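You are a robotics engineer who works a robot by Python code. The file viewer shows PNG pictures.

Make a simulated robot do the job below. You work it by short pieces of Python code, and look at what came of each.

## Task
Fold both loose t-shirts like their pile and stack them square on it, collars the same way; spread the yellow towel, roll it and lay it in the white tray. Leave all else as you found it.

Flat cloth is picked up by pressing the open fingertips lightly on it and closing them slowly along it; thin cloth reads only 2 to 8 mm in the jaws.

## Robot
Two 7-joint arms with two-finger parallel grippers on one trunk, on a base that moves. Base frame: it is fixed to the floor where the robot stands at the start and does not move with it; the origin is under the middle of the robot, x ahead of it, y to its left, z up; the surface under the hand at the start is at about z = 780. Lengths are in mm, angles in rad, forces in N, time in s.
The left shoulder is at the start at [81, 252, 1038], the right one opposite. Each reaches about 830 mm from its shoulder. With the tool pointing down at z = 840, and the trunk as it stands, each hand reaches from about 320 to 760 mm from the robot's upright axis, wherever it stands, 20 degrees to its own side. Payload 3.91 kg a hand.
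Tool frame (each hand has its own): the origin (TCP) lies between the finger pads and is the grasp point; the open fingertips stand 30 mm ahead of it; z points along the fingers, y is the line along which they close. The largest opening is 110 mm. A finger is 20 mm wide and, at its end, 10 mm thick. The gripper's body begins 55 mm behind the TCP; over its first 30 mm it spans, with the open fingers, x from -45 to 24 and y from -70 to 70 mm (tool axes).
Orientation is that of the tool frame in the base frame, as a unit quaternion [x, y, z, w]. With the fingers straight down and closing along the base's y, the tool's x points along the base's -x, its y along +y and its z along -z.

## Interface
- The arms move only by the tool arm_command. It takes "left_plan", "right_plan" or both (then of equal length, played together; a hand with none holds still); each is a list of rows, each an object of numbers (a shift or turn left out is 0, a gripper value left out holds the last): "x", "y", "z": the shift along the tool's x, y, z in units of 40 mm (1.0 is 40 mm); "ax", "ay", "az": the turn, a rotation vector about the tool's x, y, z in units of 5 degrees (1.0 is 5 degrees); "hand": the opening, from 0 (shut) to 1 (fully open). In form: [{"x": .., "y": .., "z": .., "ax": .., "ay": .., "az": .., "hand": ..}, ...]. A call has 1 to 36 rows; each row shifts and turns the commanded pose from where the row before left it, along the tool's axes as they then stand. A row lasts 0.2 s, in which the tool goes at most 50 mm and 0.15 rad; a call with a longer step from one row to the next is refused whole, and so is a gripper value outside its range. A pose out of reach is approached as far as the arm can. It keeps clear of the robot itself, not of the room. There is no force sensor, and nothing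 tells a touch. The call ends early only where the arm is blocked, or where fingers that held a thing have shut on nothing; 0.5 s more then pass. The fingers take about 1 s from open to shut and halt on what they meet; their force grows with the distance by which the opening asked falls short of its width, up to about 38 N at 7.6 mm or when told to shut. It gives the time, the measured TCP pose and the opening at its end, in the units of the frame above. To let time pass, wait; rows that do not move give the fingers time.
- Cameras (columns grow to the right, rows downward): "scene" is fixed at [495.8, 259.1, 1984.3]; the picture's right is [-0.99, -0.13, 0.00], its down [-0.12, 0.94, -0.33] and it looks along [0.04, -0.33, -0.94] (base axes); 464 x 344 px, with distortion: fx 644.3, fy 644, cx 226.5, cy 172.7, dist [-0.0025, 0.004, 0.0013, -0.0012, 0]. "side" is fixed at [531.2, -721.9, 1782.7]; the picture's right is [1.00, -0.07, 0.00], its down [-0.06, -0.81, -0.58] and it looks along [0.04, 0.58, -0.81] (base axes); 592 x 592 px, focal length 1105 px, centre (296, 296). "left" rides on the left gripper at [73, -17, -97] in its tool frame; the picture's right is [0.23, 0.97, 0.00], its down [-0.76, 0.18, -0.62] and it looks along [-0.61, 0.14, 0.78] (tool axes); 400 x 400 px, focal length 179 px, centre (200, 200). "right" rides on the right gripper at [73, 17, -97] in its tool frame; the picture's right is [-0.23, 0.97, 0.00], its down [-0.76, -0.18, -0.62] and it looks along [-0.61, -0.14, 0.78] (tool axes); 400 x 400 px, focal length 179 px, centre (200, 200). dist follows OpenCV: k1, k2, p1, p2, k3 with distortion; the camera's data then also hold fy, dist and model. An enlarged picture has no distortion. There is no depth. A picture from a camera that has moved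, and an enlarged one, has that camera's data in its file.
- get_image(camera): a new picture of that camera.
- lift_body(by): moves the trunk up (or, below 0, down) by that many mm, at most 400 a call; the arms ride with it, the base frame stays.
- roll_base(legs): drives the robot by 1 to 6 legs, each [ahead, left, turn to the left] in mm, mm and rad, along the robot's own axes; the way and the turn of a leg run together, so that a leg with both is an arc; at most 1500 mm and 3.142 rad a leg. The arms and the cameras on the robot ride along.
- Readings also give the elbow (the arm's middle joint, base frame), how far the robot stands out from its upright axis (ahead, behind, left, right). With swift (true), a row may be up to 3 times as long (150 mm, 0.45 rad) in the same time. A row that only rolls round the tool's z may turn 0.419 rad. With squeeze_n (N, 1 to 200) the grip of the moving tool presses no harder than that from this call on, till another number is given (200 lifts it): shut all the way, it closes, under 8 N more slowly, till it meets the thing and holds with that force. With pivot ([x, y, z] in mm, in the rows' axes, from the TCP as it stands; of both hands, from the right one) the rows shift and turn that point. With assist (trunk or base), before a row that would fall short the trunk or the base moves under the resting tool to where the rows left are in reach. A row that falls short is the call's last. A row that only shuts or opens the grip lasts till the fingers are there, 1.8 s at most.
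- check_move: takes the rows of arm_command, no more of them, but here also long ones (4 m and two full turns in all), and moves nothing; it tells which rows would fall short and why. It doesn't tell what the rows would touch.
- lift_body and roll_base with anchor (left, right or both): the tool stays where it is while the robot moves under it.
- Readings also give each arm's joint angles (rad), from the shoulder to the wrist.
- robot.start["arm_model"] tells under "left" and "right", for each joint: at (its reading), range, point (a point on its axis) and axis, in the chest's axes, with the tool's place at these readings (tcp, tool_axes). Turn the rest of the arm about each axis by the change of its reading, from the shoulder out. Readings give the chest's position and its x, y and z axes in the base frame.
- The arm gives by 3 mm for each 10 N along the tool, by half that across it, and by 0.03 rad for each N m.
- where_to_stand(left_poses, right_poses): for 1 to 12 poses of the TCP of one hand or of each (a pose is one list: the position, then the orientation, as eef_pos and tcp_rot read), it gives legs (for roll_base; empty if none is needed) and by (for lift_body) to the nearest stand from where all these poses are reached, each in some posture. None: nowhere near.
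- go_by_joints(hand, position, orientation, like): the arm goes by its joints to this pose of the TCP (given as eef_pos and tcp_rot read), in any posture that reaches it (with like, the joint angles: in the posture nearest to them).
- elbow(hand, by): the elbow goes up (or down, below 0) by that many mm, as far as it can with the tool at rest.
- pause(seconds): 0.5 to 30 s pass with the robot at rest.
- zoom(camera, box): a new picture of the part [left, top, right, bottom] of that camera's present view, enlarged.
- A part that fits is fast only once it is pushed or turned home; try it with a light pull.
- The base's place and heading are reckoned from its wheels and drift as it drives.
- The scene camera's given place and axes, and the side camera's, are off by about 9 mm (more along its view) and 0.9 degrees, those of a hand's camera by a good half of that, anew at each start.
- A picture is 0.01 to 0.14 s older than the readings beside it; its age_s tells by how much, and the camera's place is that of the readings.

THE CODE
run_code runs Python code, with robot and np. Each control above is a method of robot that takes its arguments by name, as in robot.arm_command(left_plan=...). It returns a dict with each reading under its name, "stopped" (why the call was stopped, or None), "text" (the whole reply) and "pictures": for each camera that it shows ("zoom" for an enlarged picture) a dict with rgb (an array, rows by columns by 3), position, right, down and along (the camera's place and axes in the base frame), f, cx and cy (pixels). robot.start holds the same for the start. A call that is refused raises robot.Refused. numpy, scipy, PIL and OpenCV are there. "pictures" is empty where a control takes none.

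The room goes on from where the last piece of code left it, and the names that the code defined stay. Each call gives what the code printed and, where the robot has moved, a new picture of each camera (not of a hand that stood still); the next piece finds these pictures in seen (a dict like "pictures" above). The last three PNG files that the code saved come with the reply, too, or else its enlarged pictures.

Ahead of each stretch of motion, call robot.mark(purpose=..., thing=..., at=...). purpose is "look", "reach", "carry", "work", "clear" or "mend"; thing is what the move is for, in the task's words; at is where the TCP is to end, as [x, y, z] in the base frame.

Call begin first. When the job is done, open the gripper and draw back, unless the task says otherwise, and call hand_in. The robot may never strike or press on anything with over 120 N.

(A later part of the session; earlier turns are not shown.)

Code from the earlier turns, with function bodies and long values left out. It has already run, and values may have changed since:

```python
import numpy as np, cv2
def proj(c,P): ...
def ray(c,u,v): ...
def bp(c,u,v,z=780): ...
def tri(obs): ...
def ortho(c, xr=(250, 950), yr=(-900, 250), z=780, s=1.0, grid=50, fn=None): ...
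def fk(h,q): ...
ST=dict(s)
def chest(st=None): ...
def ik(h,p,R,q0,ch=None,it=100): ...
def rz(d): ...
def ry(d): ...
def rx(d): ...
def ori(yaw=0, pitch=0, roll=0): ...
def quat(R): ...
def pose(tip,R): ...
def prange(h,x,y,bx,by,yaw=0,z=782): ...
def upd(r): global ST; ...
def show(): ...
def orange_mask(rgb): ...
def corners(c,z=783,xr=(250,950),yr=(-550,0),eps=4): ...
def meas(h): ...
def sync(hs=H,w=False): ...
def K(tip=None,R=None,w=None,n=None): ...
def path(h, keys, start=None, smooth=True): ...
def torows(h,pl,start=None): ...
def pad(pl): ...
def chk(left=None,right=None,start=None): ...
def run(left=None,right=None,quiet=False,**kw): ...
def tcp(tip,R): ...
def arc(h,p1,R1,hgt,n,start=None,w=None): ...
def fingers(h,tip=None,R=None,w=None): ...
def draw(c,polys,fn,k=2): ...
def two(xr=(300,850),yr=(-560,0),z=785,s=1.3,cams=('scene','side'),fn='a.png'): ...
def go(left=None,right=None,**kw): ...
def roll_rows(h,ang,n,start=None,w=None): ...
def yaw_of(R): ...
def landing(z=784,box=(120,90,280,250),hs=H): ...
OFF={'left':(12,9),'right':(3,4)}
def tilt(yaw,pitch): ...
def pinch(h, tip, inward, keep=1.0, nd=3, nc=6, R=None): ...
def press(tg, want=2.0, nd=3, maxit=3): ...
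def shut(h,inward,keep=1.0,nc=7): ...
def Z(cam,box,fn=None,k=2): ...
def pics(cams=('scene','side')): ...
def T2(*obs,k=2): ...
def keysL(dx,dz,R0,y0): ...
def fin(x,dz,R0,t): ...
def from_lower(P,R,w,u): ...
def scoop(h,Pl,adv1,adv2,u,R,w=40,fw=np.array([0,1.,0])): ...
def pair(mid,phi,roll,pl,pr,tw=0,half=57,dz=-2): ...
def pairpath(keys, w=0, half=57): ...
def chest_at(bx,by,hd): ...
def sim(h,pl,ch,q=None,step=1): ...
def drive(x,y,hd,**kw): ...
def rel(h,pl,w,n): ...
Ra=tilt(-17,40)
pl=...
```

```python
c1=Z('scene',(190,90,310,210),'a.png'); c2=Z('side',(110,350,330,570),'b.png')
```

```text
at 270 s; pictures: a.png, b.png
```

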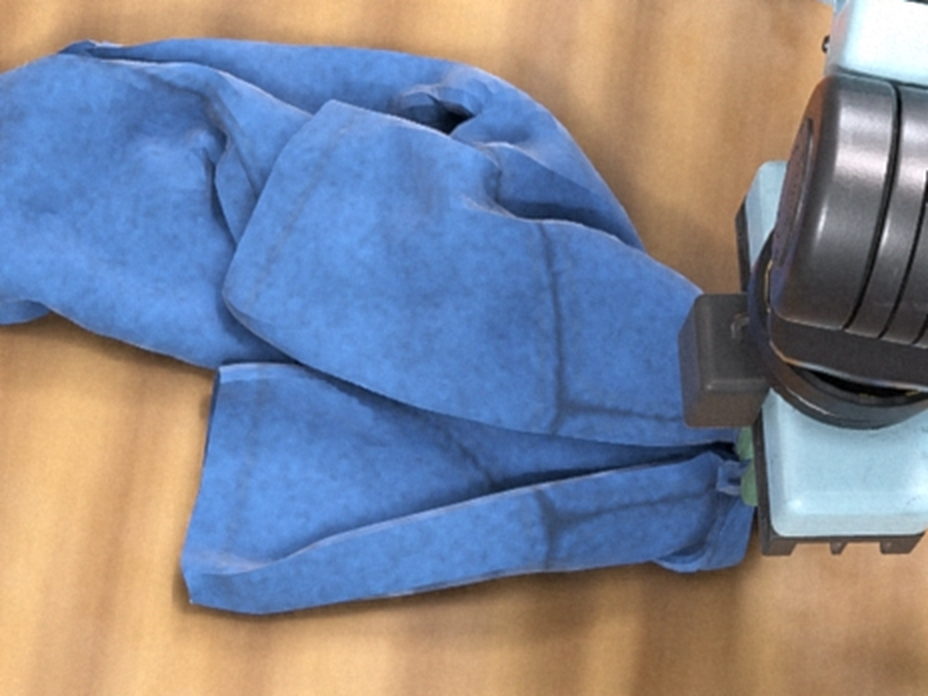

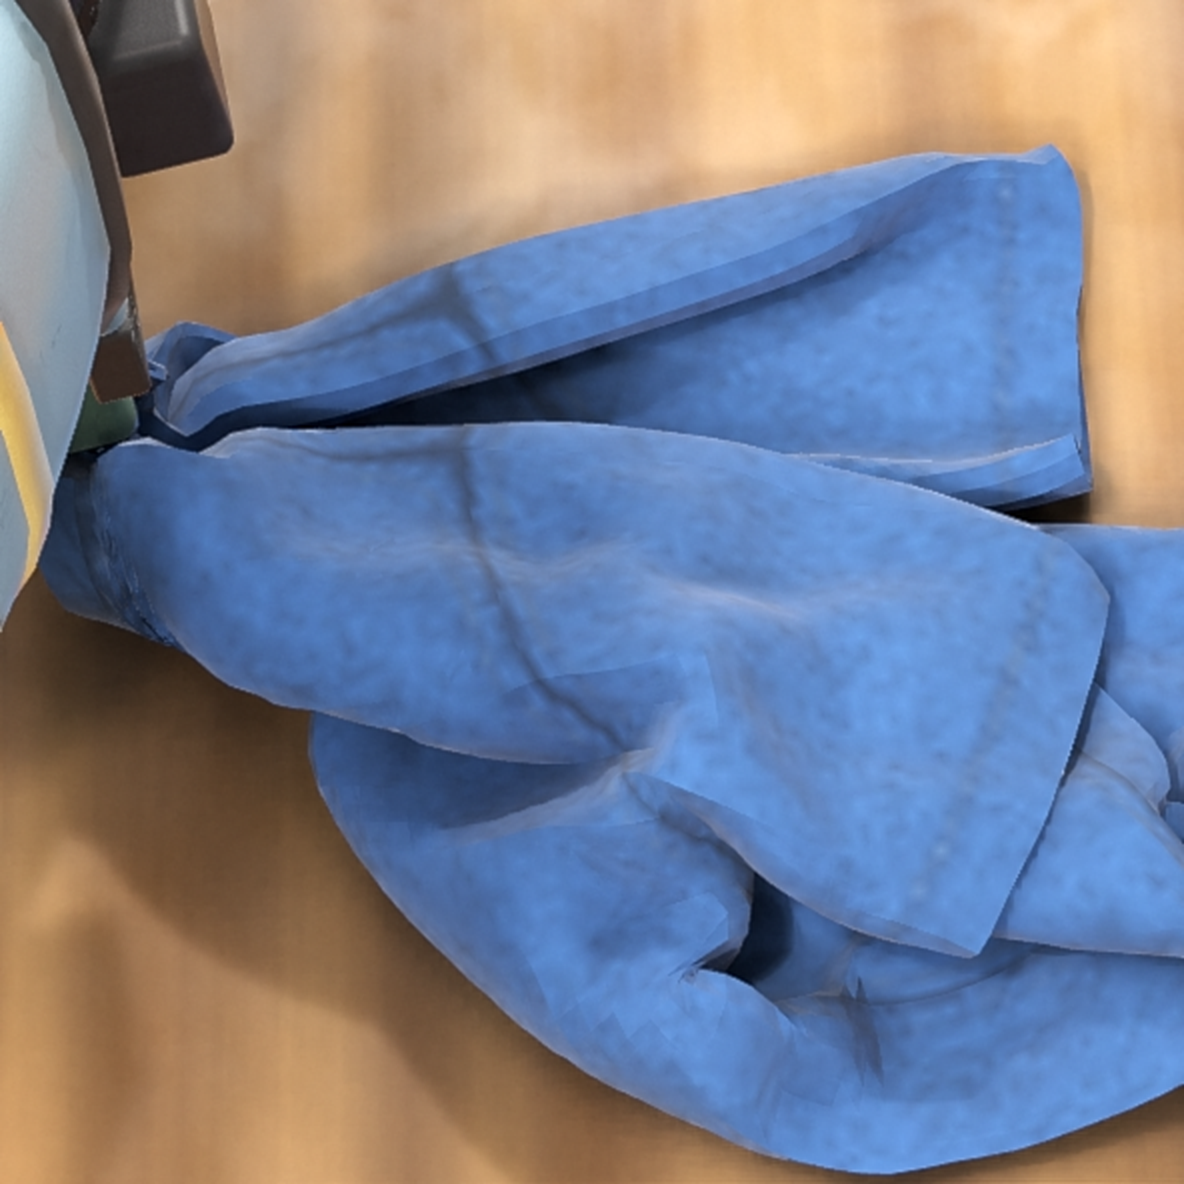

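```python
print('A sh',T2((c1,(548,522)),(c2,(455,295))))
print('B sh',T2((c1,(560,410)),(c2,(465,447))))
print('A cuff top',T2((c1,(190,602)),(c2,(1052,147))))
print('A cuff low',T2((c1,(219,368)),(c2,(1090,488))))
print('B cuff top',T2((c1,(224,293)),(c2,(1108,598))))
print('B cuff low',T2((c1,(330,100)),(c2,(975,955))))
print('A flap edge',T2((c1,(540,486)),(c2,(490,350))))
print('B seam mid',T2((c1,(553,290)),(c2,(490,570))), T2((c1,(540,225)),(c2,(550,690))))
```

```text
A sh (array([ 473., -141.,  805.]), np.float64(0.0))
B sh (array([ 474., -178.,  813.]), np.float64(0.7))
A cuff top (array([ 589., -104.,  785.]), np.float64(0.2))
A cuff low (array([ 590., -185.,  795.]), np.float64(0.1))
B cuff top (array([ 591., -211.,  800.]), np.float64(0.1))
B cuff low (array([ 563., -283.,  809.]), np.float64(1.2))
A flap edge (array([ 478., -154.,  805.]), np.float64(1.2))
B seam mid (array([ 480., -214.,  831.]), np.float64(0.3)) (array([ 489., -237.,  829.]), np.float64(1.3))
at 270 s; pictures: none, as the robot has not moved
```

```python
robot.mark(purpose='clear',thing='blue t-shirt',at=[420,-185,930])
go(None,path('right',[K((406,-165,808),w=22,n=2),K((402,-168,850),w=30,n=2),K((425,-180,905),tilt(0,5),36,n=3)]),quiet=True)
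robot.mark(purpose='reach',thing='blue t-shirt',at=[473,-141,820])
drive(15,-230,0)
c1=Z('scene',(190,90,340,210),'a.png'); c2=Z('side',(90,330,330,570),'b.png')
```

```text
left tip [417.8  55.  975.5] z [ 0.   -0.14 -0.99] y [1.   0.01 0.  ] w 40.3 q [ 2.64  1.19 -1.61  2.12  2.02 -1.7  -0.57]
right tip [ 429.  -413.8  905.3] z [ 0.09  0.   -1.  ] y [-0.01  1.   -0.  ] w 34.4 q [ 2.46  0.83 -1.6   2.24 -1.38  1.58 -1.73]
t 274.7 base [13.5, -238.6, 0.005] chest [78.7, -238.1, 1049.2] stopped None
at 275 s; pictures: scene, right, left, side, a.png, b.png
```

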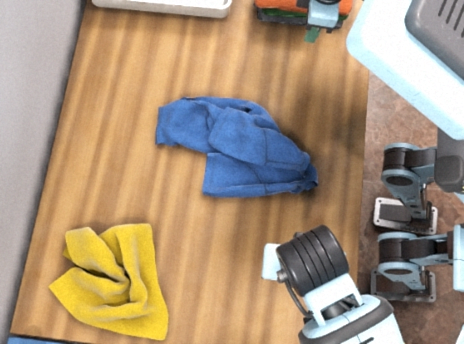

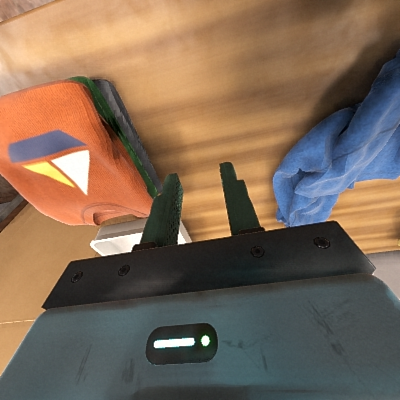

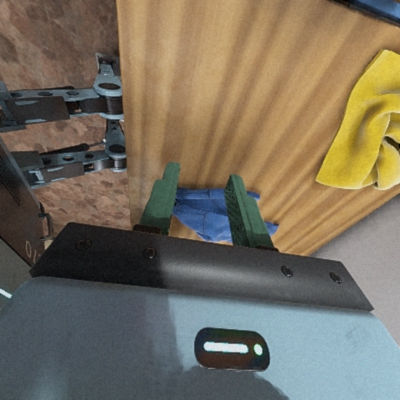

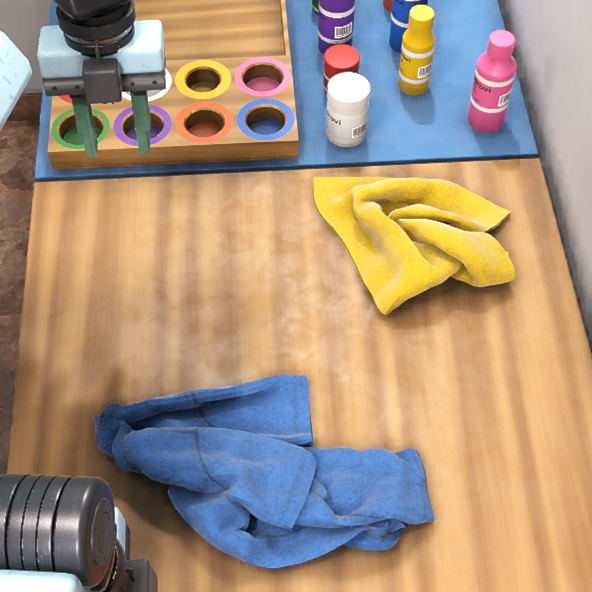

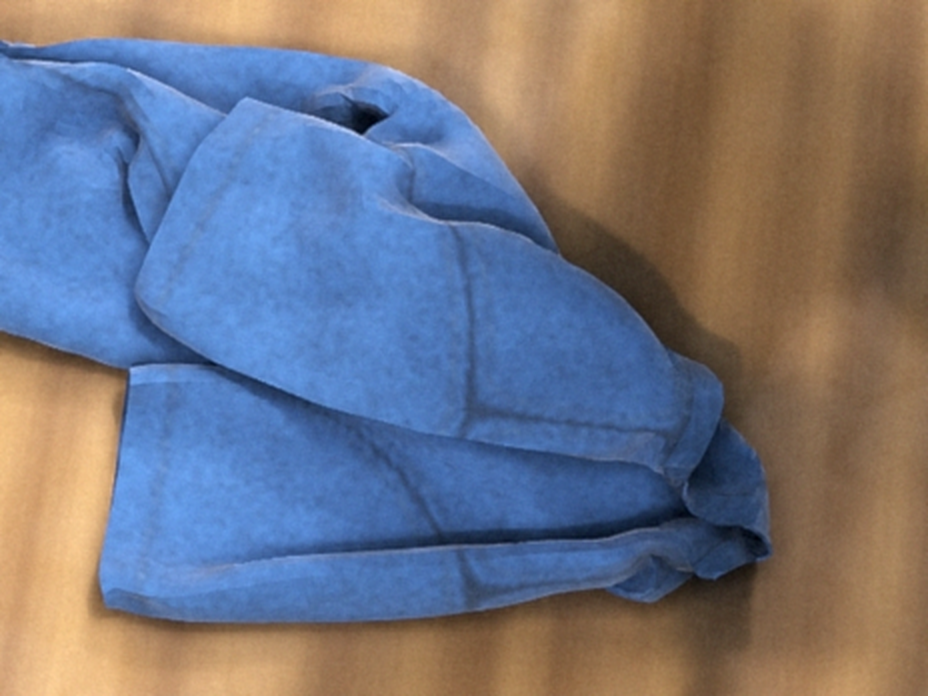

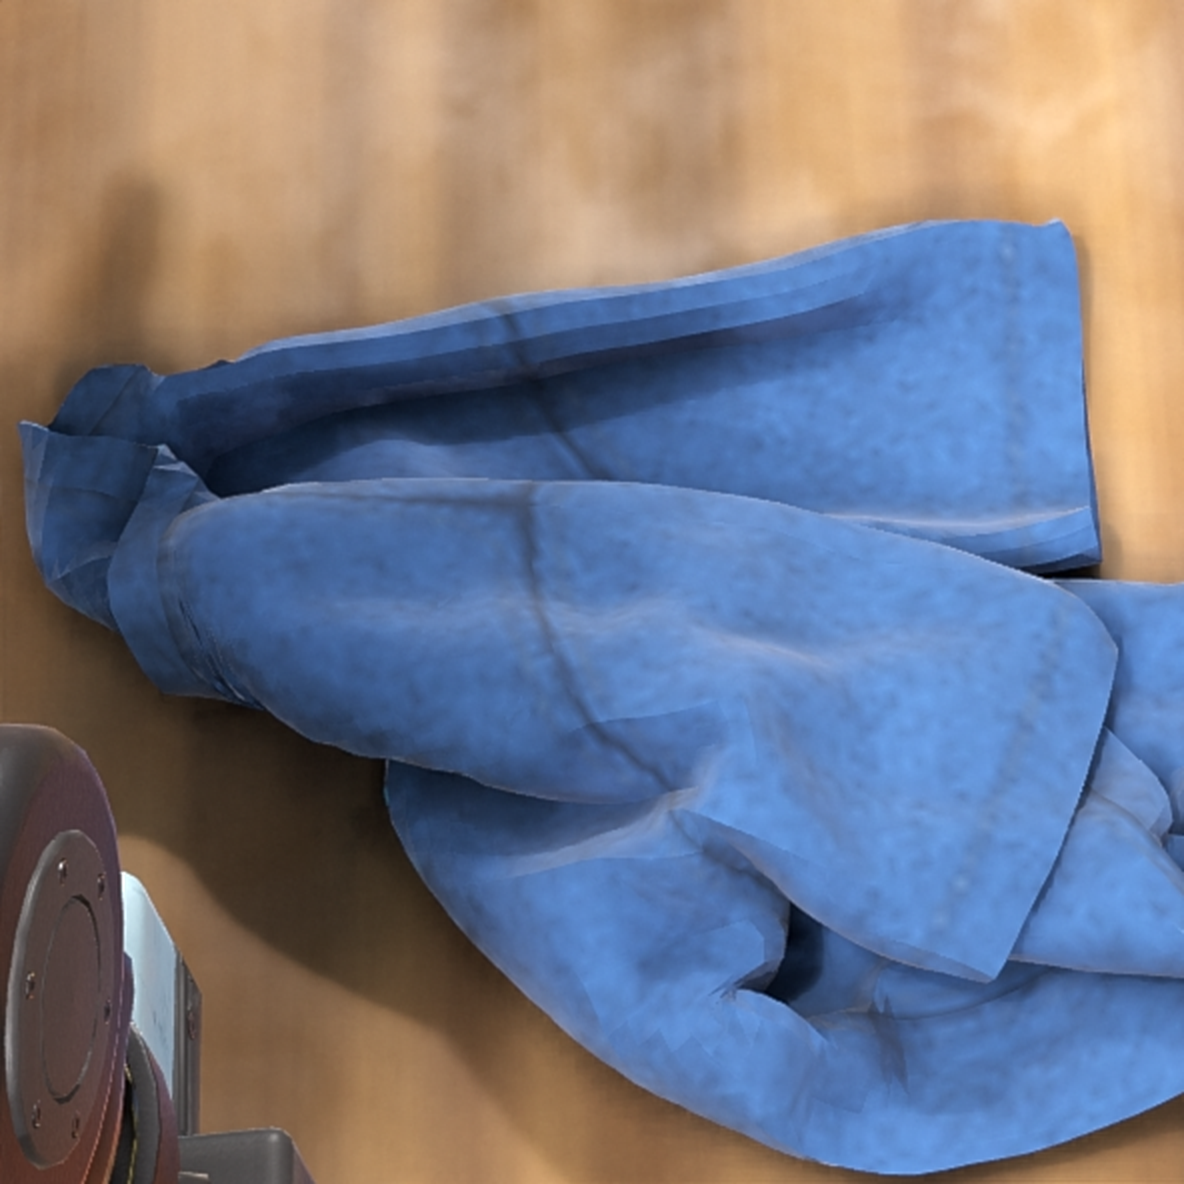

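```python
print('A ridge top',T2((c1,(461,549)),(c2,(505,308))))
for z in (790,795,800): print(z,np.round(bp(c1,472/2,585/2,z)),np.round(bp(c1,472/2,612/2,z)))
print('A base',T2((c1,(444,541)),(c2,(575,450))))
print('B sh',T2((c1,(472,410)),(c2,(528,503))))
print('B edge',np.round(bp(c1,465/2,438/2,803)))
```

```text
A ridge top (array([ 472., -130.,  811.]), np.float64(0.3))
790 [ 466. -125.  790.] [ 465. -115.  790.]
795 [ 467. -123.  795.] [ 466. -114.  795.]
800 [ 467. -122.  800.] [ 466. -112.  800.]
A base (array([ 480., -144.,  775.]), np.float64(2.9))
B sh (array([ 475., -178.,  814.]), np.float64(0.9))
B edge [ 475. -172.  803.]
at 275 s; pictures: none, as the robot has not moved
```

```python
robot.mark(purpose='reach',thing='blue t-shirt',at=[468,-123,820])
go(path('left',[K((460,-95,885),ori(-170,0),36,n=12),K((468,-123,835),ori(-178,0),36,n=3)]),None)
landing(795,hs=('left',))
c2=Z('side',(90,250,330,490),'b.png')
```

```text
left tip [ 468.  -123.   834.2] err [ 0.  -0.  -0.8] rot err 0.1 w 37.4 q [ 2.29  0.58 -1.68  1.99  1.66 -1.5  -1.71]
t 278.3 chest [78.6, -237.9, 1049.7]
at 278 s; pictures: scene, left, side, a.png, b.png
```

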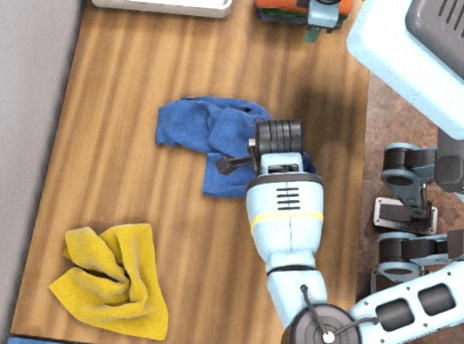

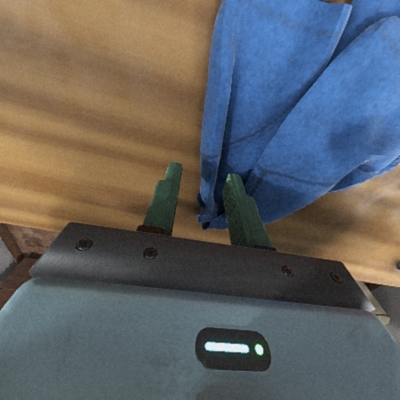

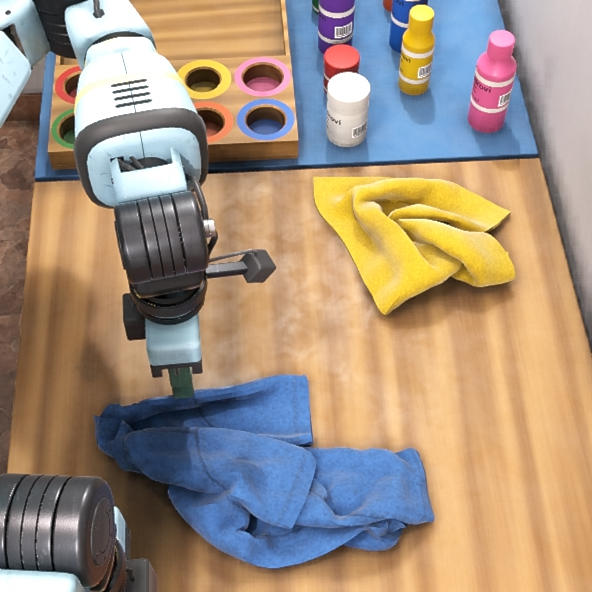

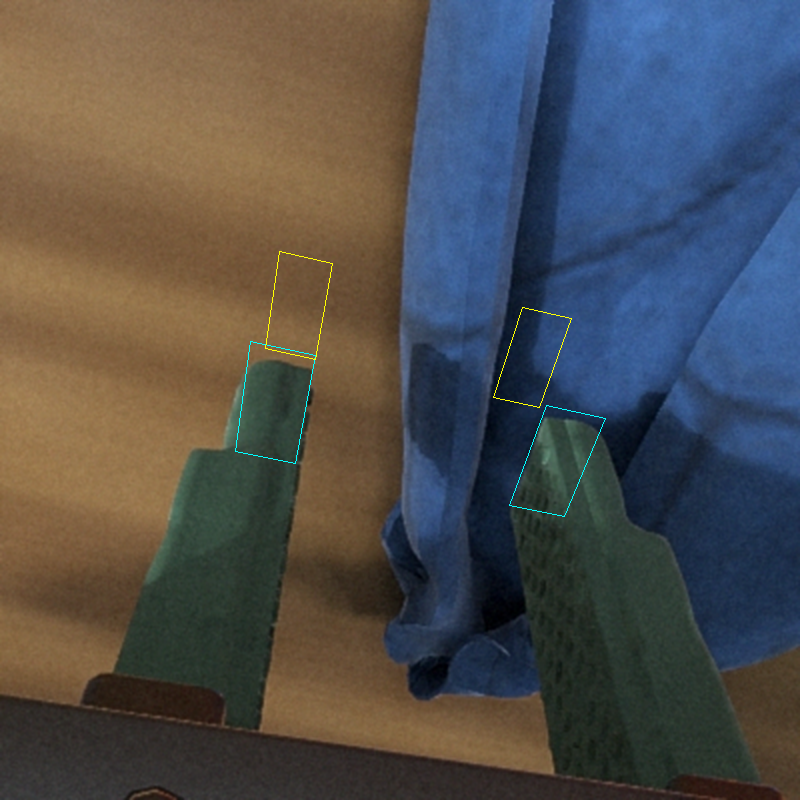

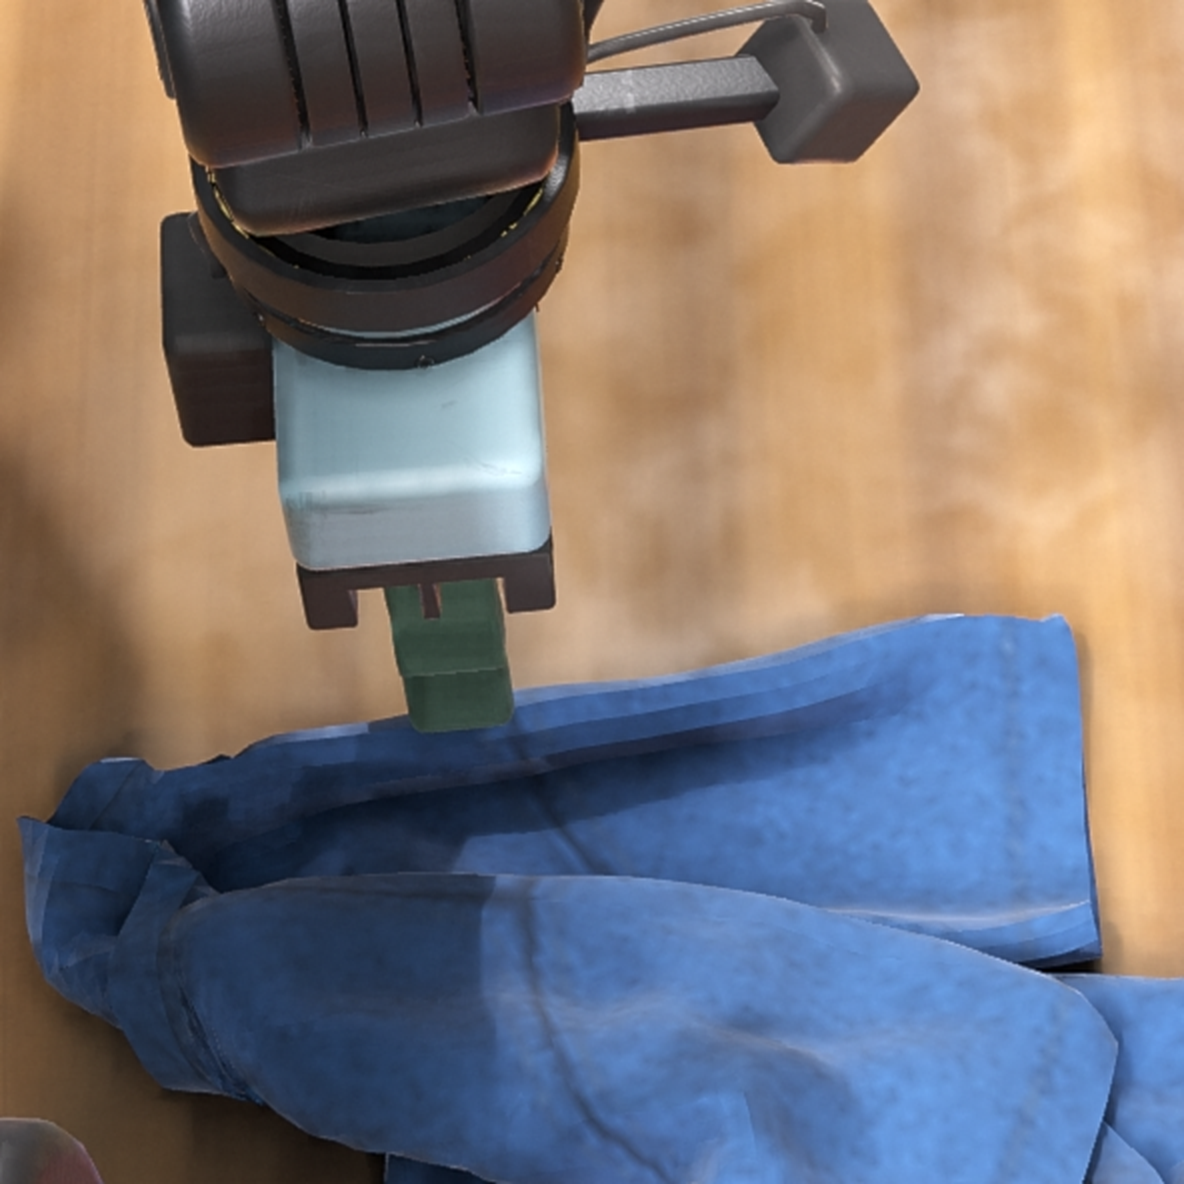

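```python
go(path('left',[K((470,-127,791),n=3),K(n=1),K(w=0,n=6),K(n=1)],smooth=False),None,quiet=True)
print(ST.get('left opening'), meas('left')[0]); show()
```

```text
None [ 469.84 -127.    790.8 ]
left tip [ 469.8 -127.   790.8] z [-0. -0. -1.] y [ 0.04 -1.   -0.  ] w 2.2 q [ 2.21  0.56 -1.72  1.98  1.57 -1.44 -1.7 ]
right tip [ 429.  -413.8  905.4] z [ 0.09  0.   -1.  ] y [-0.01  1.   -0.  ] w 34.4 q [ 2.46  0.83 -1.6   2.24 -1.39  1.58 -1.73]
t 281.3 base [13.4, -238.8, 0.005] chest [78.7, -238.0, 1049.7] stopped None
at 281 s; pictures: scene, left, side
```

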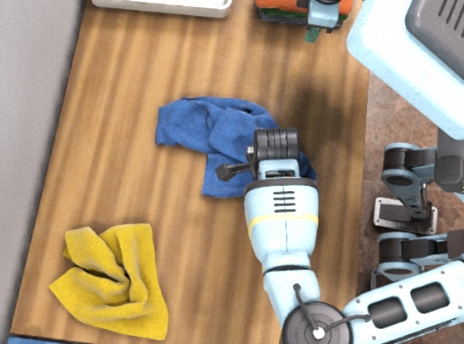

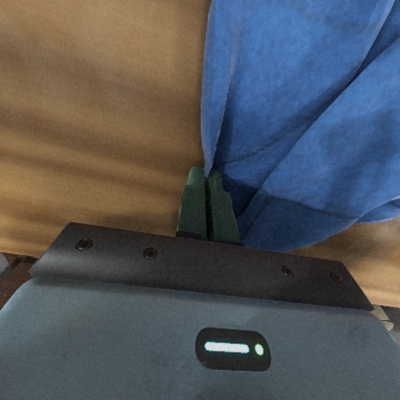

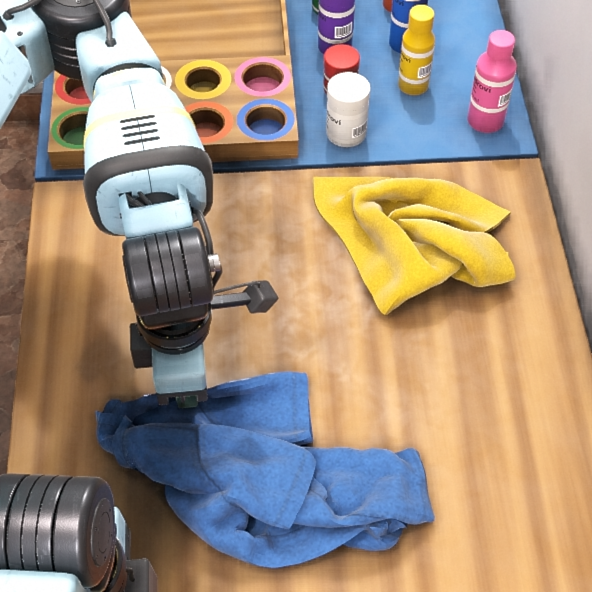

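```python
robot.mark(purpose='work',thing='blue t-shirt',at=[440,-45,845])
go(path('left',[K((465,-95,808),rx(-6)@ori(-155,0),n=4),K((438,-42,815),rx(-18)@ori(-110,0),n=7)]),None)
c1=Z('scene',(190,90,340,210),'a.png'); c2=Z('side',(70,290,330,550),'b.png')
```

```text
left tip [437.5 -42.  814.5] err [-0.5  0.  -0.5] rot err 0.2 w 2.2 q [ 2.18  1.06 -1.65  2.2   1.69 -1.23 -0.81]
t 284.0 chest [78.7, -237.9, 1049.4]
at 284 s; pictures: scene, left, side, a.png, b.png
```

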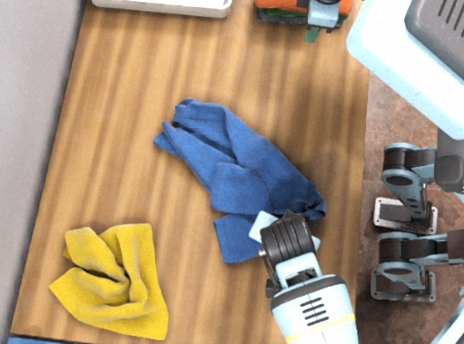

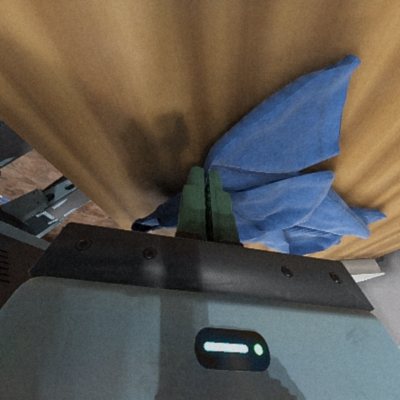

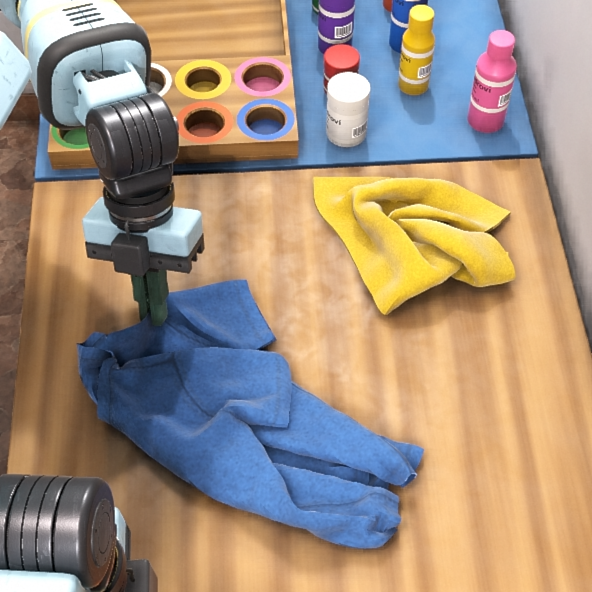

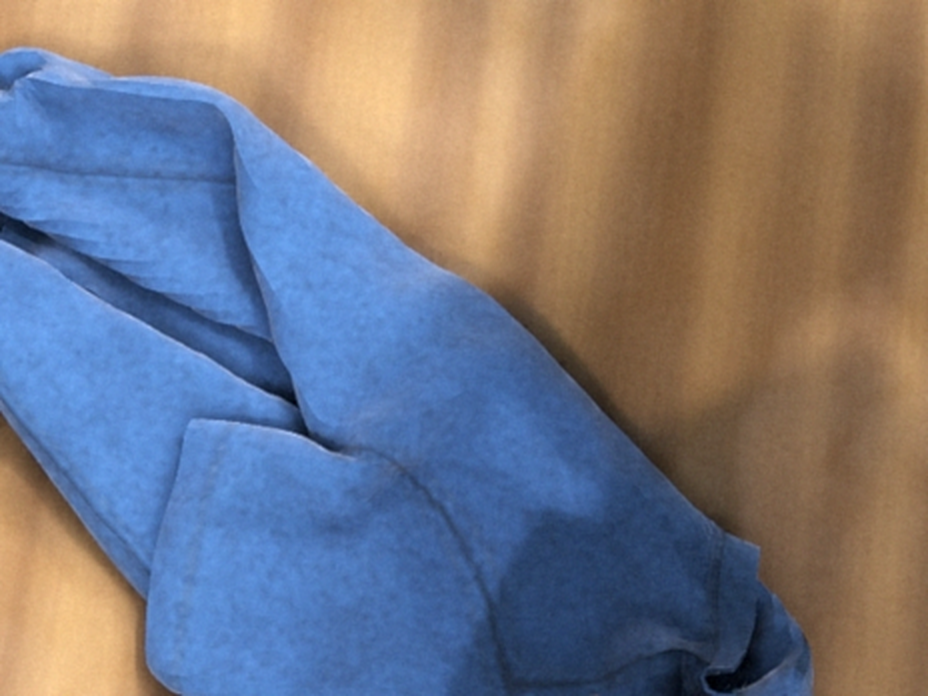

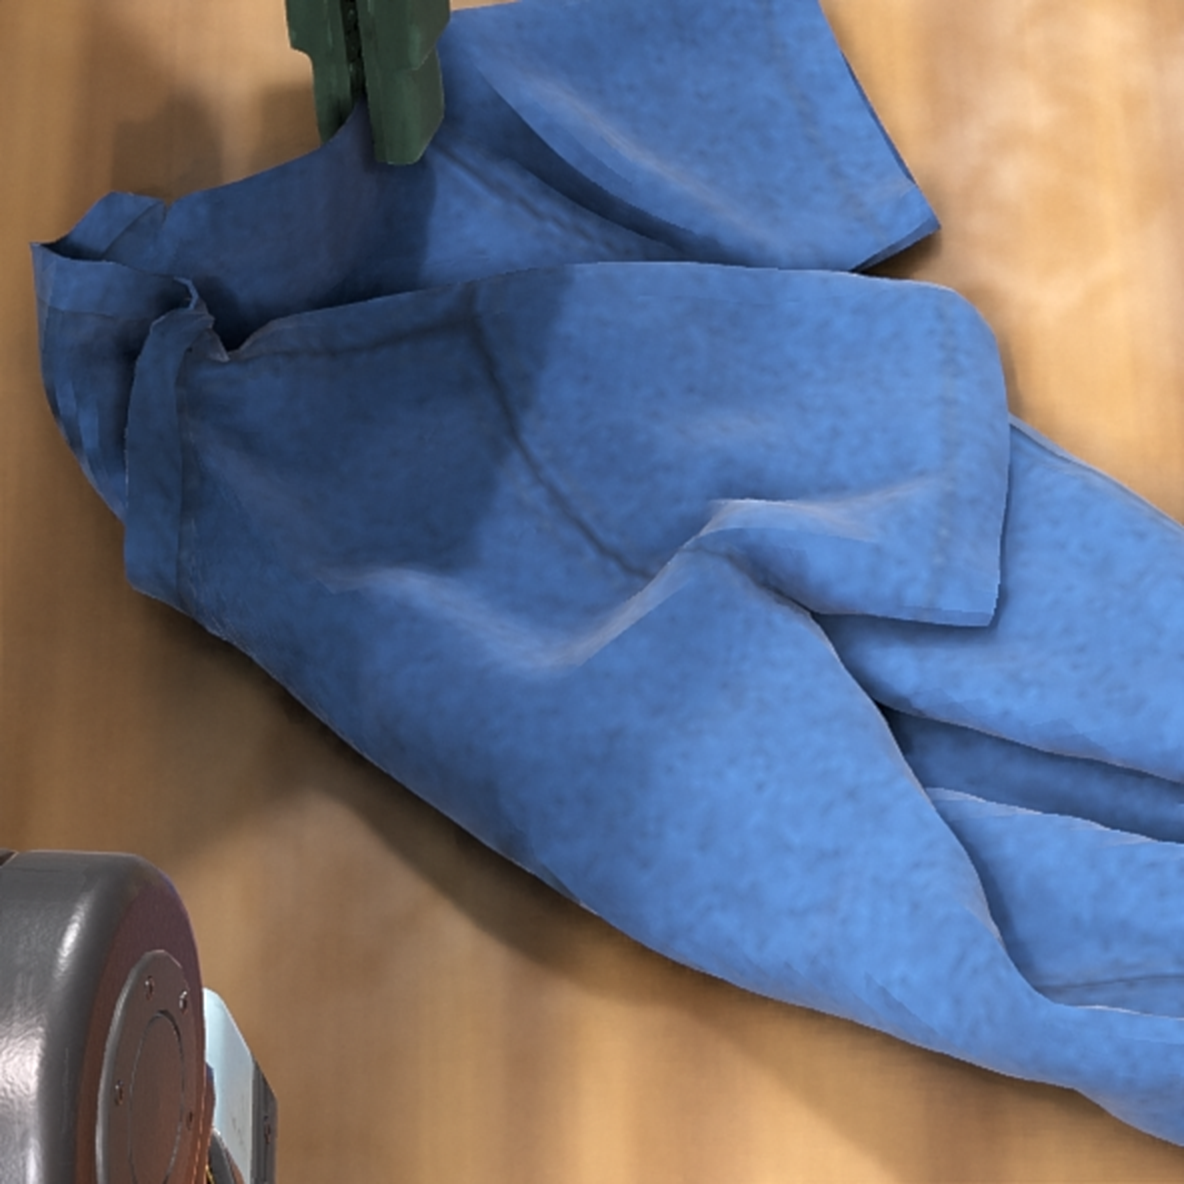

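```python
c1=Z('scene',(200,140,340,260),'a.png'); c3=Z('left',(180,110,360,290),'c.png')
```

```text
at 284 s; pictures: a.png, c.png
```

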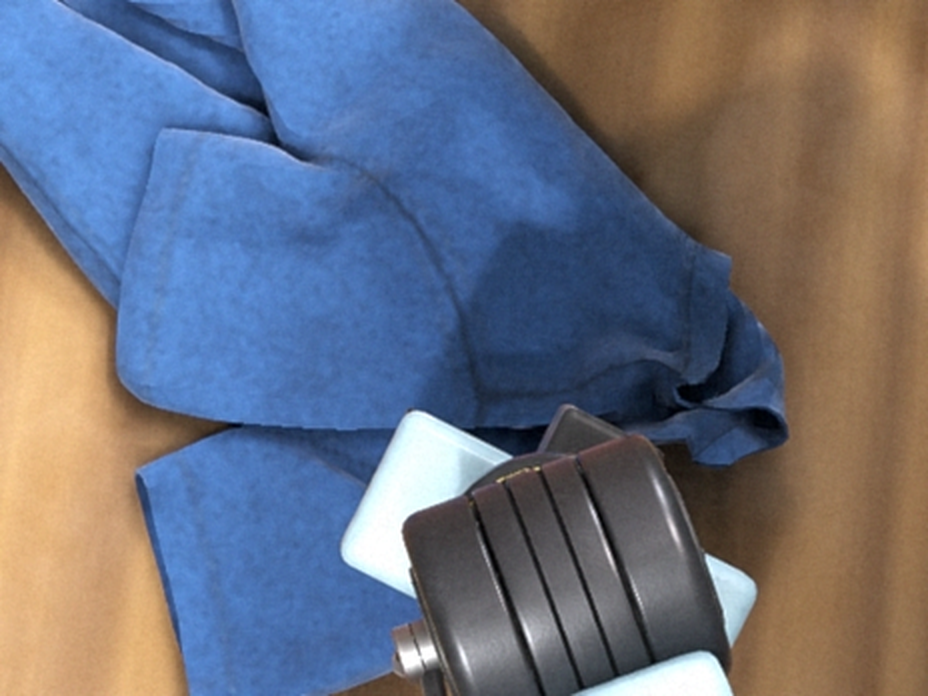

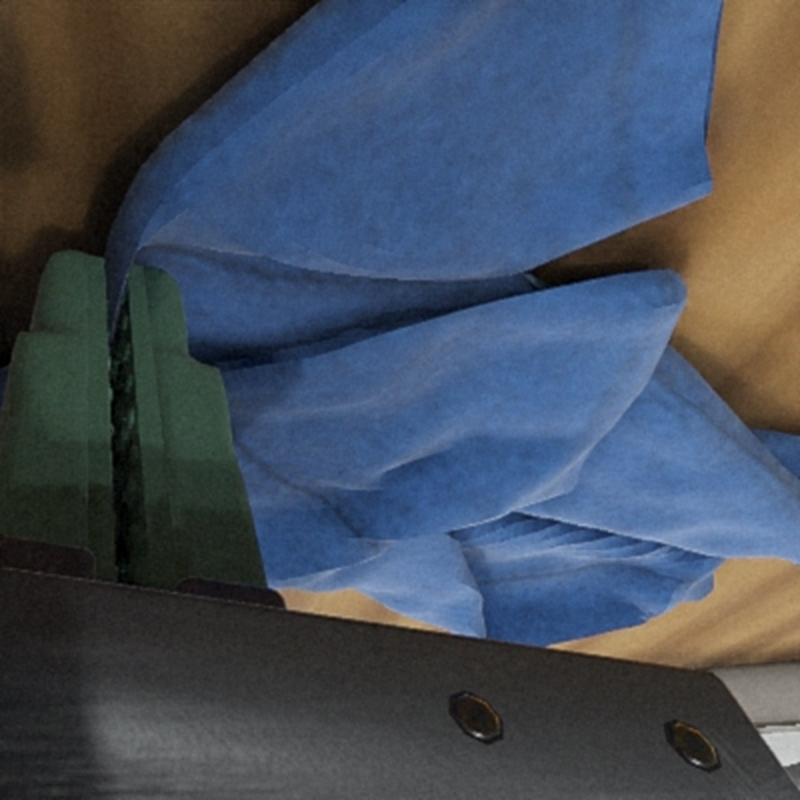

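```python
print('B sh',T2((c1,(481,393)),(c2,(473,318))))
print('B edge',T2((c1,(478,426)),(c2,(470,283))))
print('B seam',T2((c1,(450,290)),(c2,(530,450))))
print('B neck',T2((c1,(686,380)),(c2,(195,345))))
print('B cuff top',T2((c1,(120,375)),(c2,(985,310))))
print('A side seam pt',[np.round(bp(c2,620/2,240/2,z)) for z in (785,790,795)])
L=path('left',[K((436,-38,815),rx(-48)@ori(-95,0),n=8)])
Rr=path('right',[K((455,-150,880),rx(3)@ori(4,0),34,n=10),K((458,-98,835),rx(3)@ori(5,0),34,n=3)])
print(chk(L,Rr))
```

```text
B sh (array([452., -87., 808.]), np.float64(0.7))
B edge (array([451., -77., 806.]), np.float64(0.5))
B seam (array([ 465., -122.,  805.]), np.float64(0.1))
B neck (array([388., -97., 818.]), np.float64(2.4))
B cuff top (array([570., -83., 791.]), np.float64(0.1))
A side seam pt [array([485., -53., 785.]), array([486., -56., 790.]), array([486., -60., 795.])]
check: every row is in reach
{'stopped': None, 'text': 'every row is in reach', 'every row is in reach': '', 'pictures': {}}
at 284 s; pictures: scene, side
```

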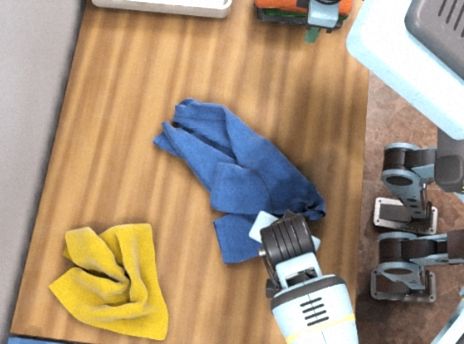

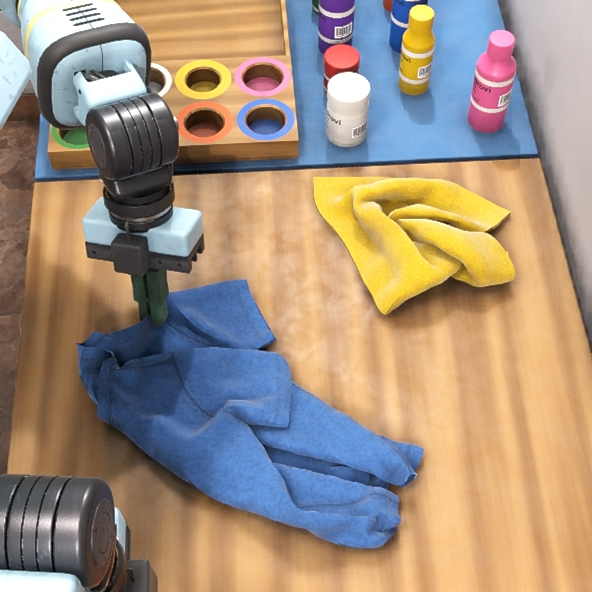

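```python
robot.mark(purpose='reach',thing='blue t-shirt',at=[450,-92,825])
L=path('left',[K((436,-36,815),rx(-50)@ori(-95,0),n=8)])
Rr=path('right',[K((447,-150,875),rx(4)@ori(4,0),36,n=10),K((450,-93,828),rx(4)@ori(5,0),36,n=4)])
go(L,Rr)
landing(798,hs=('right',))
c3=Z('left',(120,110,360,350),'c.png')
```

```text
left tip [436.1 -35.6 815. ] err [0.1 0.4 0. ] rot err 0.3 w 2.2 q [ 1.92  1.31 -1.57  2.1   2.18 -0.87 -1.22]
right tip [451.  -93.1 828.2] err [ 1.  -0.1  0.2] rot err 0.2 w 34.4 q [ 2.27 -0.13 -1.66  1.44 -1.45  1.41 -1.66]
t 287.4 chest [78.8, -238.0, 1049.7]
at 287 s; pictures: scene, right, left, side, b.png, c.png
```

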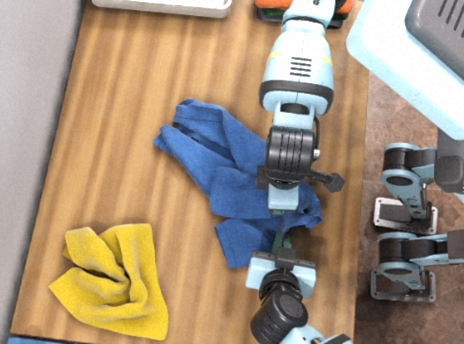

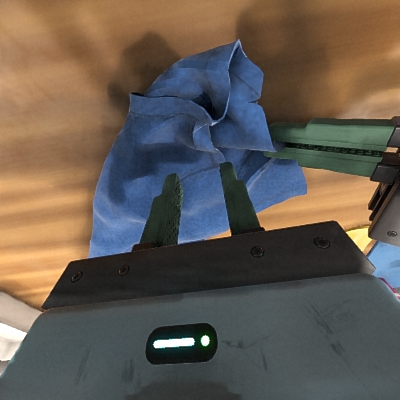

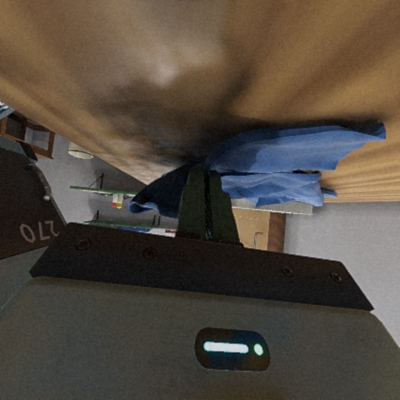

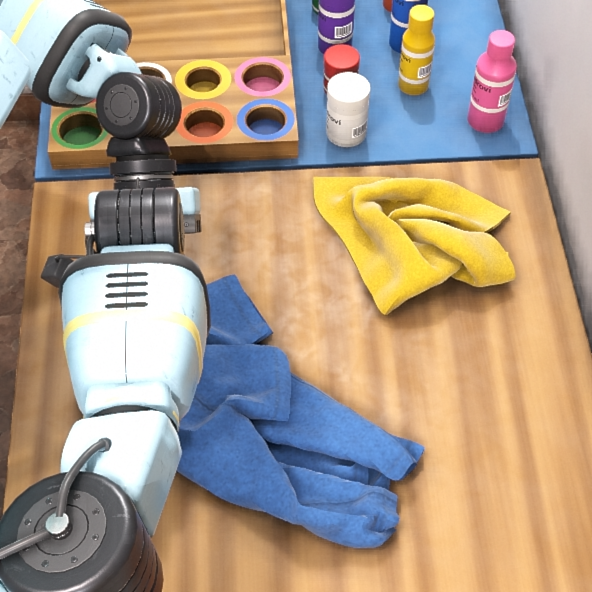

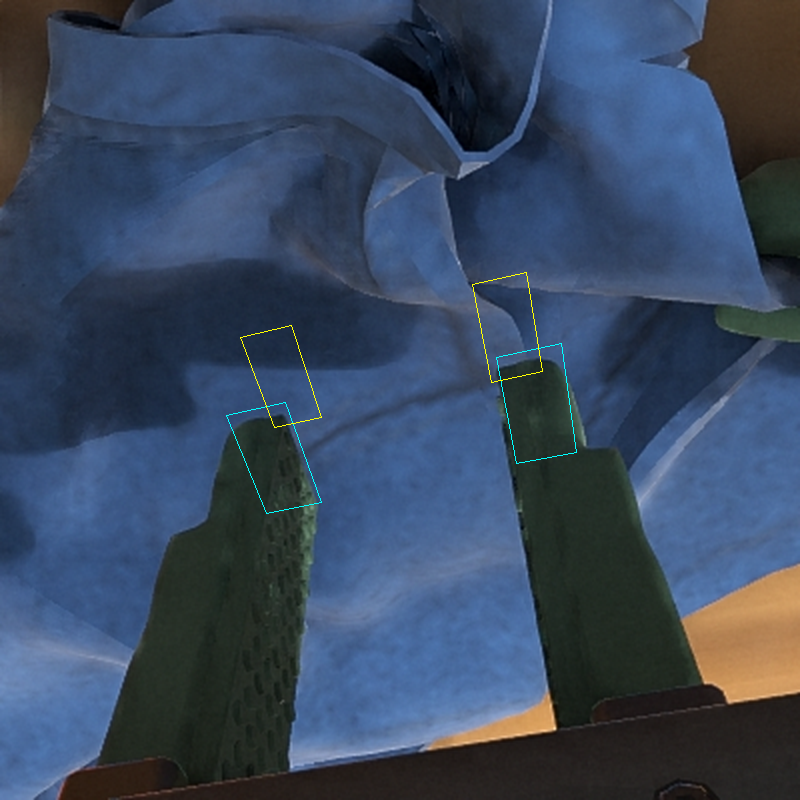

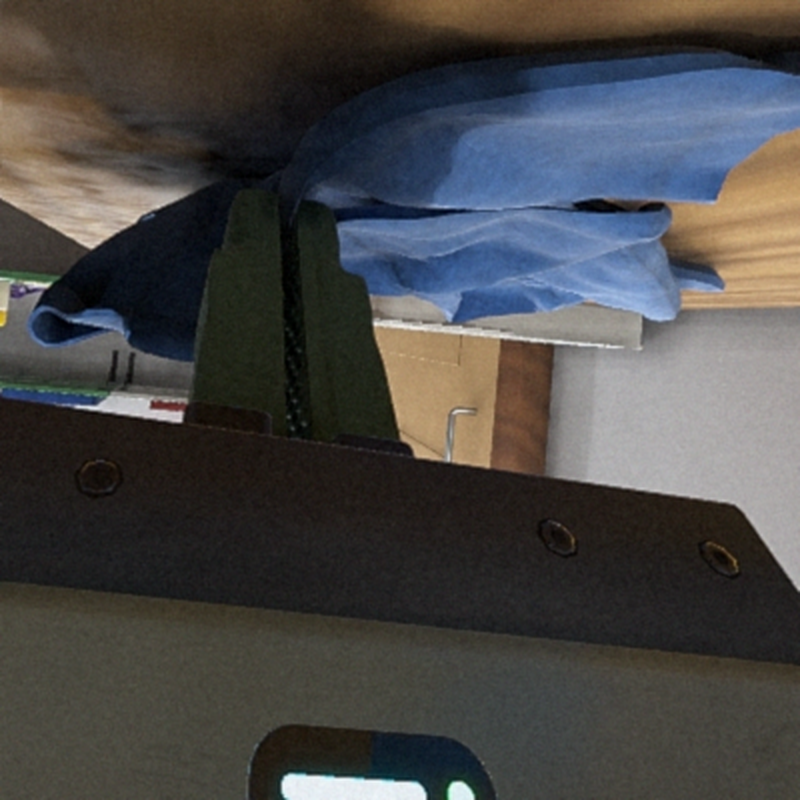

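```python
box=(120,90,280,250)
def HC(h,box=(120,90,280,250),fn='c.png'):
    c=dict(Z(h,box,fn)); c['cx']+=OFF[h][0]*160/(box[2]-box[0]); c['cy']+=OFF[h][1]*160/(box[2]-box[0]); return c
cr=HC('right',fn='b.png')
for nm,(u,v) in dict(edge=(522,345),sh=(490,385),edge2=(478,295)).items(): print(nm,[np.round(bp(cr,u/2,v/2,z)) for z in (798,803,808)])
print('left tip',[np.round(bp(cr,716/2,318/2,z)) for z in (810,815,820)])
c1=Z('scene',(240,170,340,270),'a.png')
```

```text
edge [array([453., -68., 798.]), array([451., -69., 803.]), array([448., -70., 808.])]
sh [array([461., -75., 798.]), array([458., -76., 803.]), array([455., -76., 808.])]
edge2 [array([442., -76., 798.]), array([440., -76., 803.]), array([438., -77., 808.])]
left tip [array([448., -36., 810.]), array([446., -38., 815.]), array([443., -39., 820.])]
at 287 s; pictures: b.png, a.png
```

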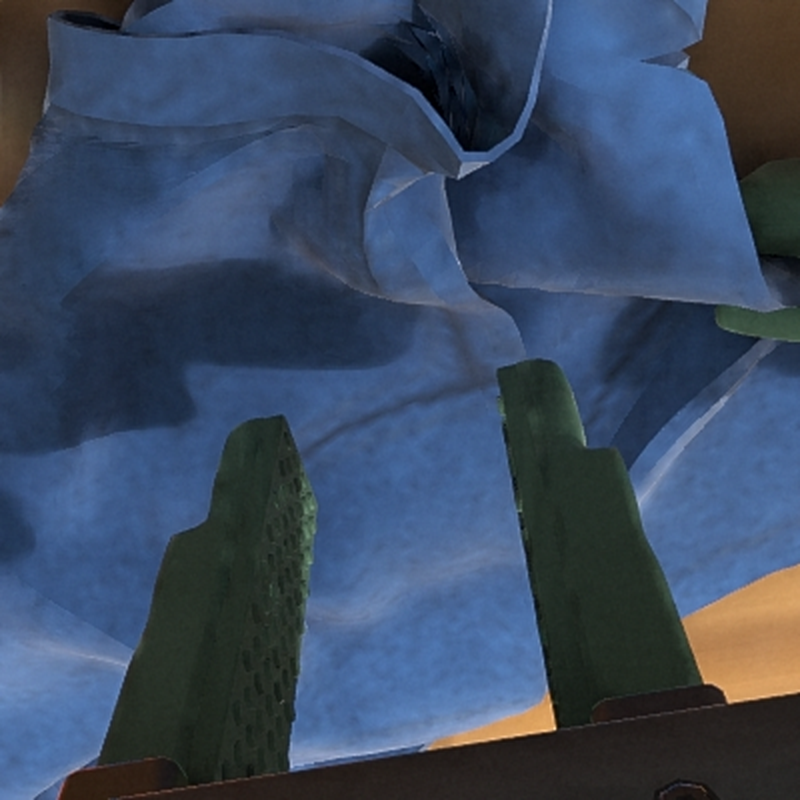

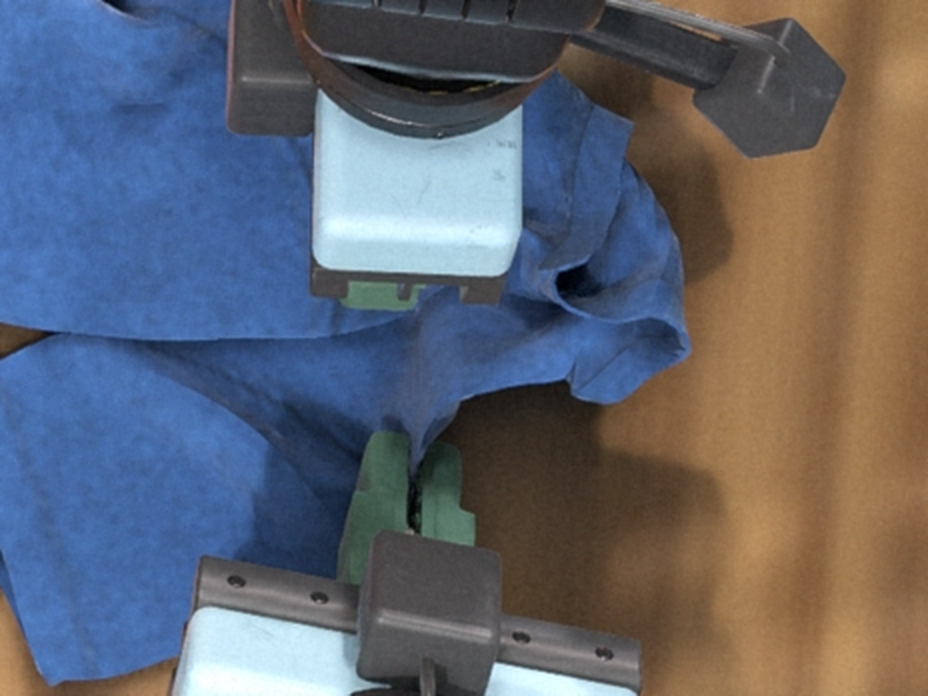

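```python
robot.mark(purpose='reach',thing='blue t-shirt',at=[463,-70,821])
pl=path('right',[K((463,-82,812),rx(2)@ori(8,0),n=2),K((463,-82,791),n=2),K(n=1)])
pl+=path('right',[K((462,-70,791),w=0,n=7),K(n=1)],start=pl[-1],smooth=False)
go(None,pl)
cr=HC('right',fn='b.png'); c1=Z('scene',(240,170,340,270),'a.png')
```

```text
right tip [462.1 -69.9 791.5] err [0.1 0.1 0.5] rot err 0.1 w 0.0 q [ 2.2  -0.24 -1.71  1.27 -1.48  1.4  -1.77]
t 290.1 chest [78.7, -237.9, 1049.7]
at 291 s; pictures: scene, right, side, b.png, a.png
```

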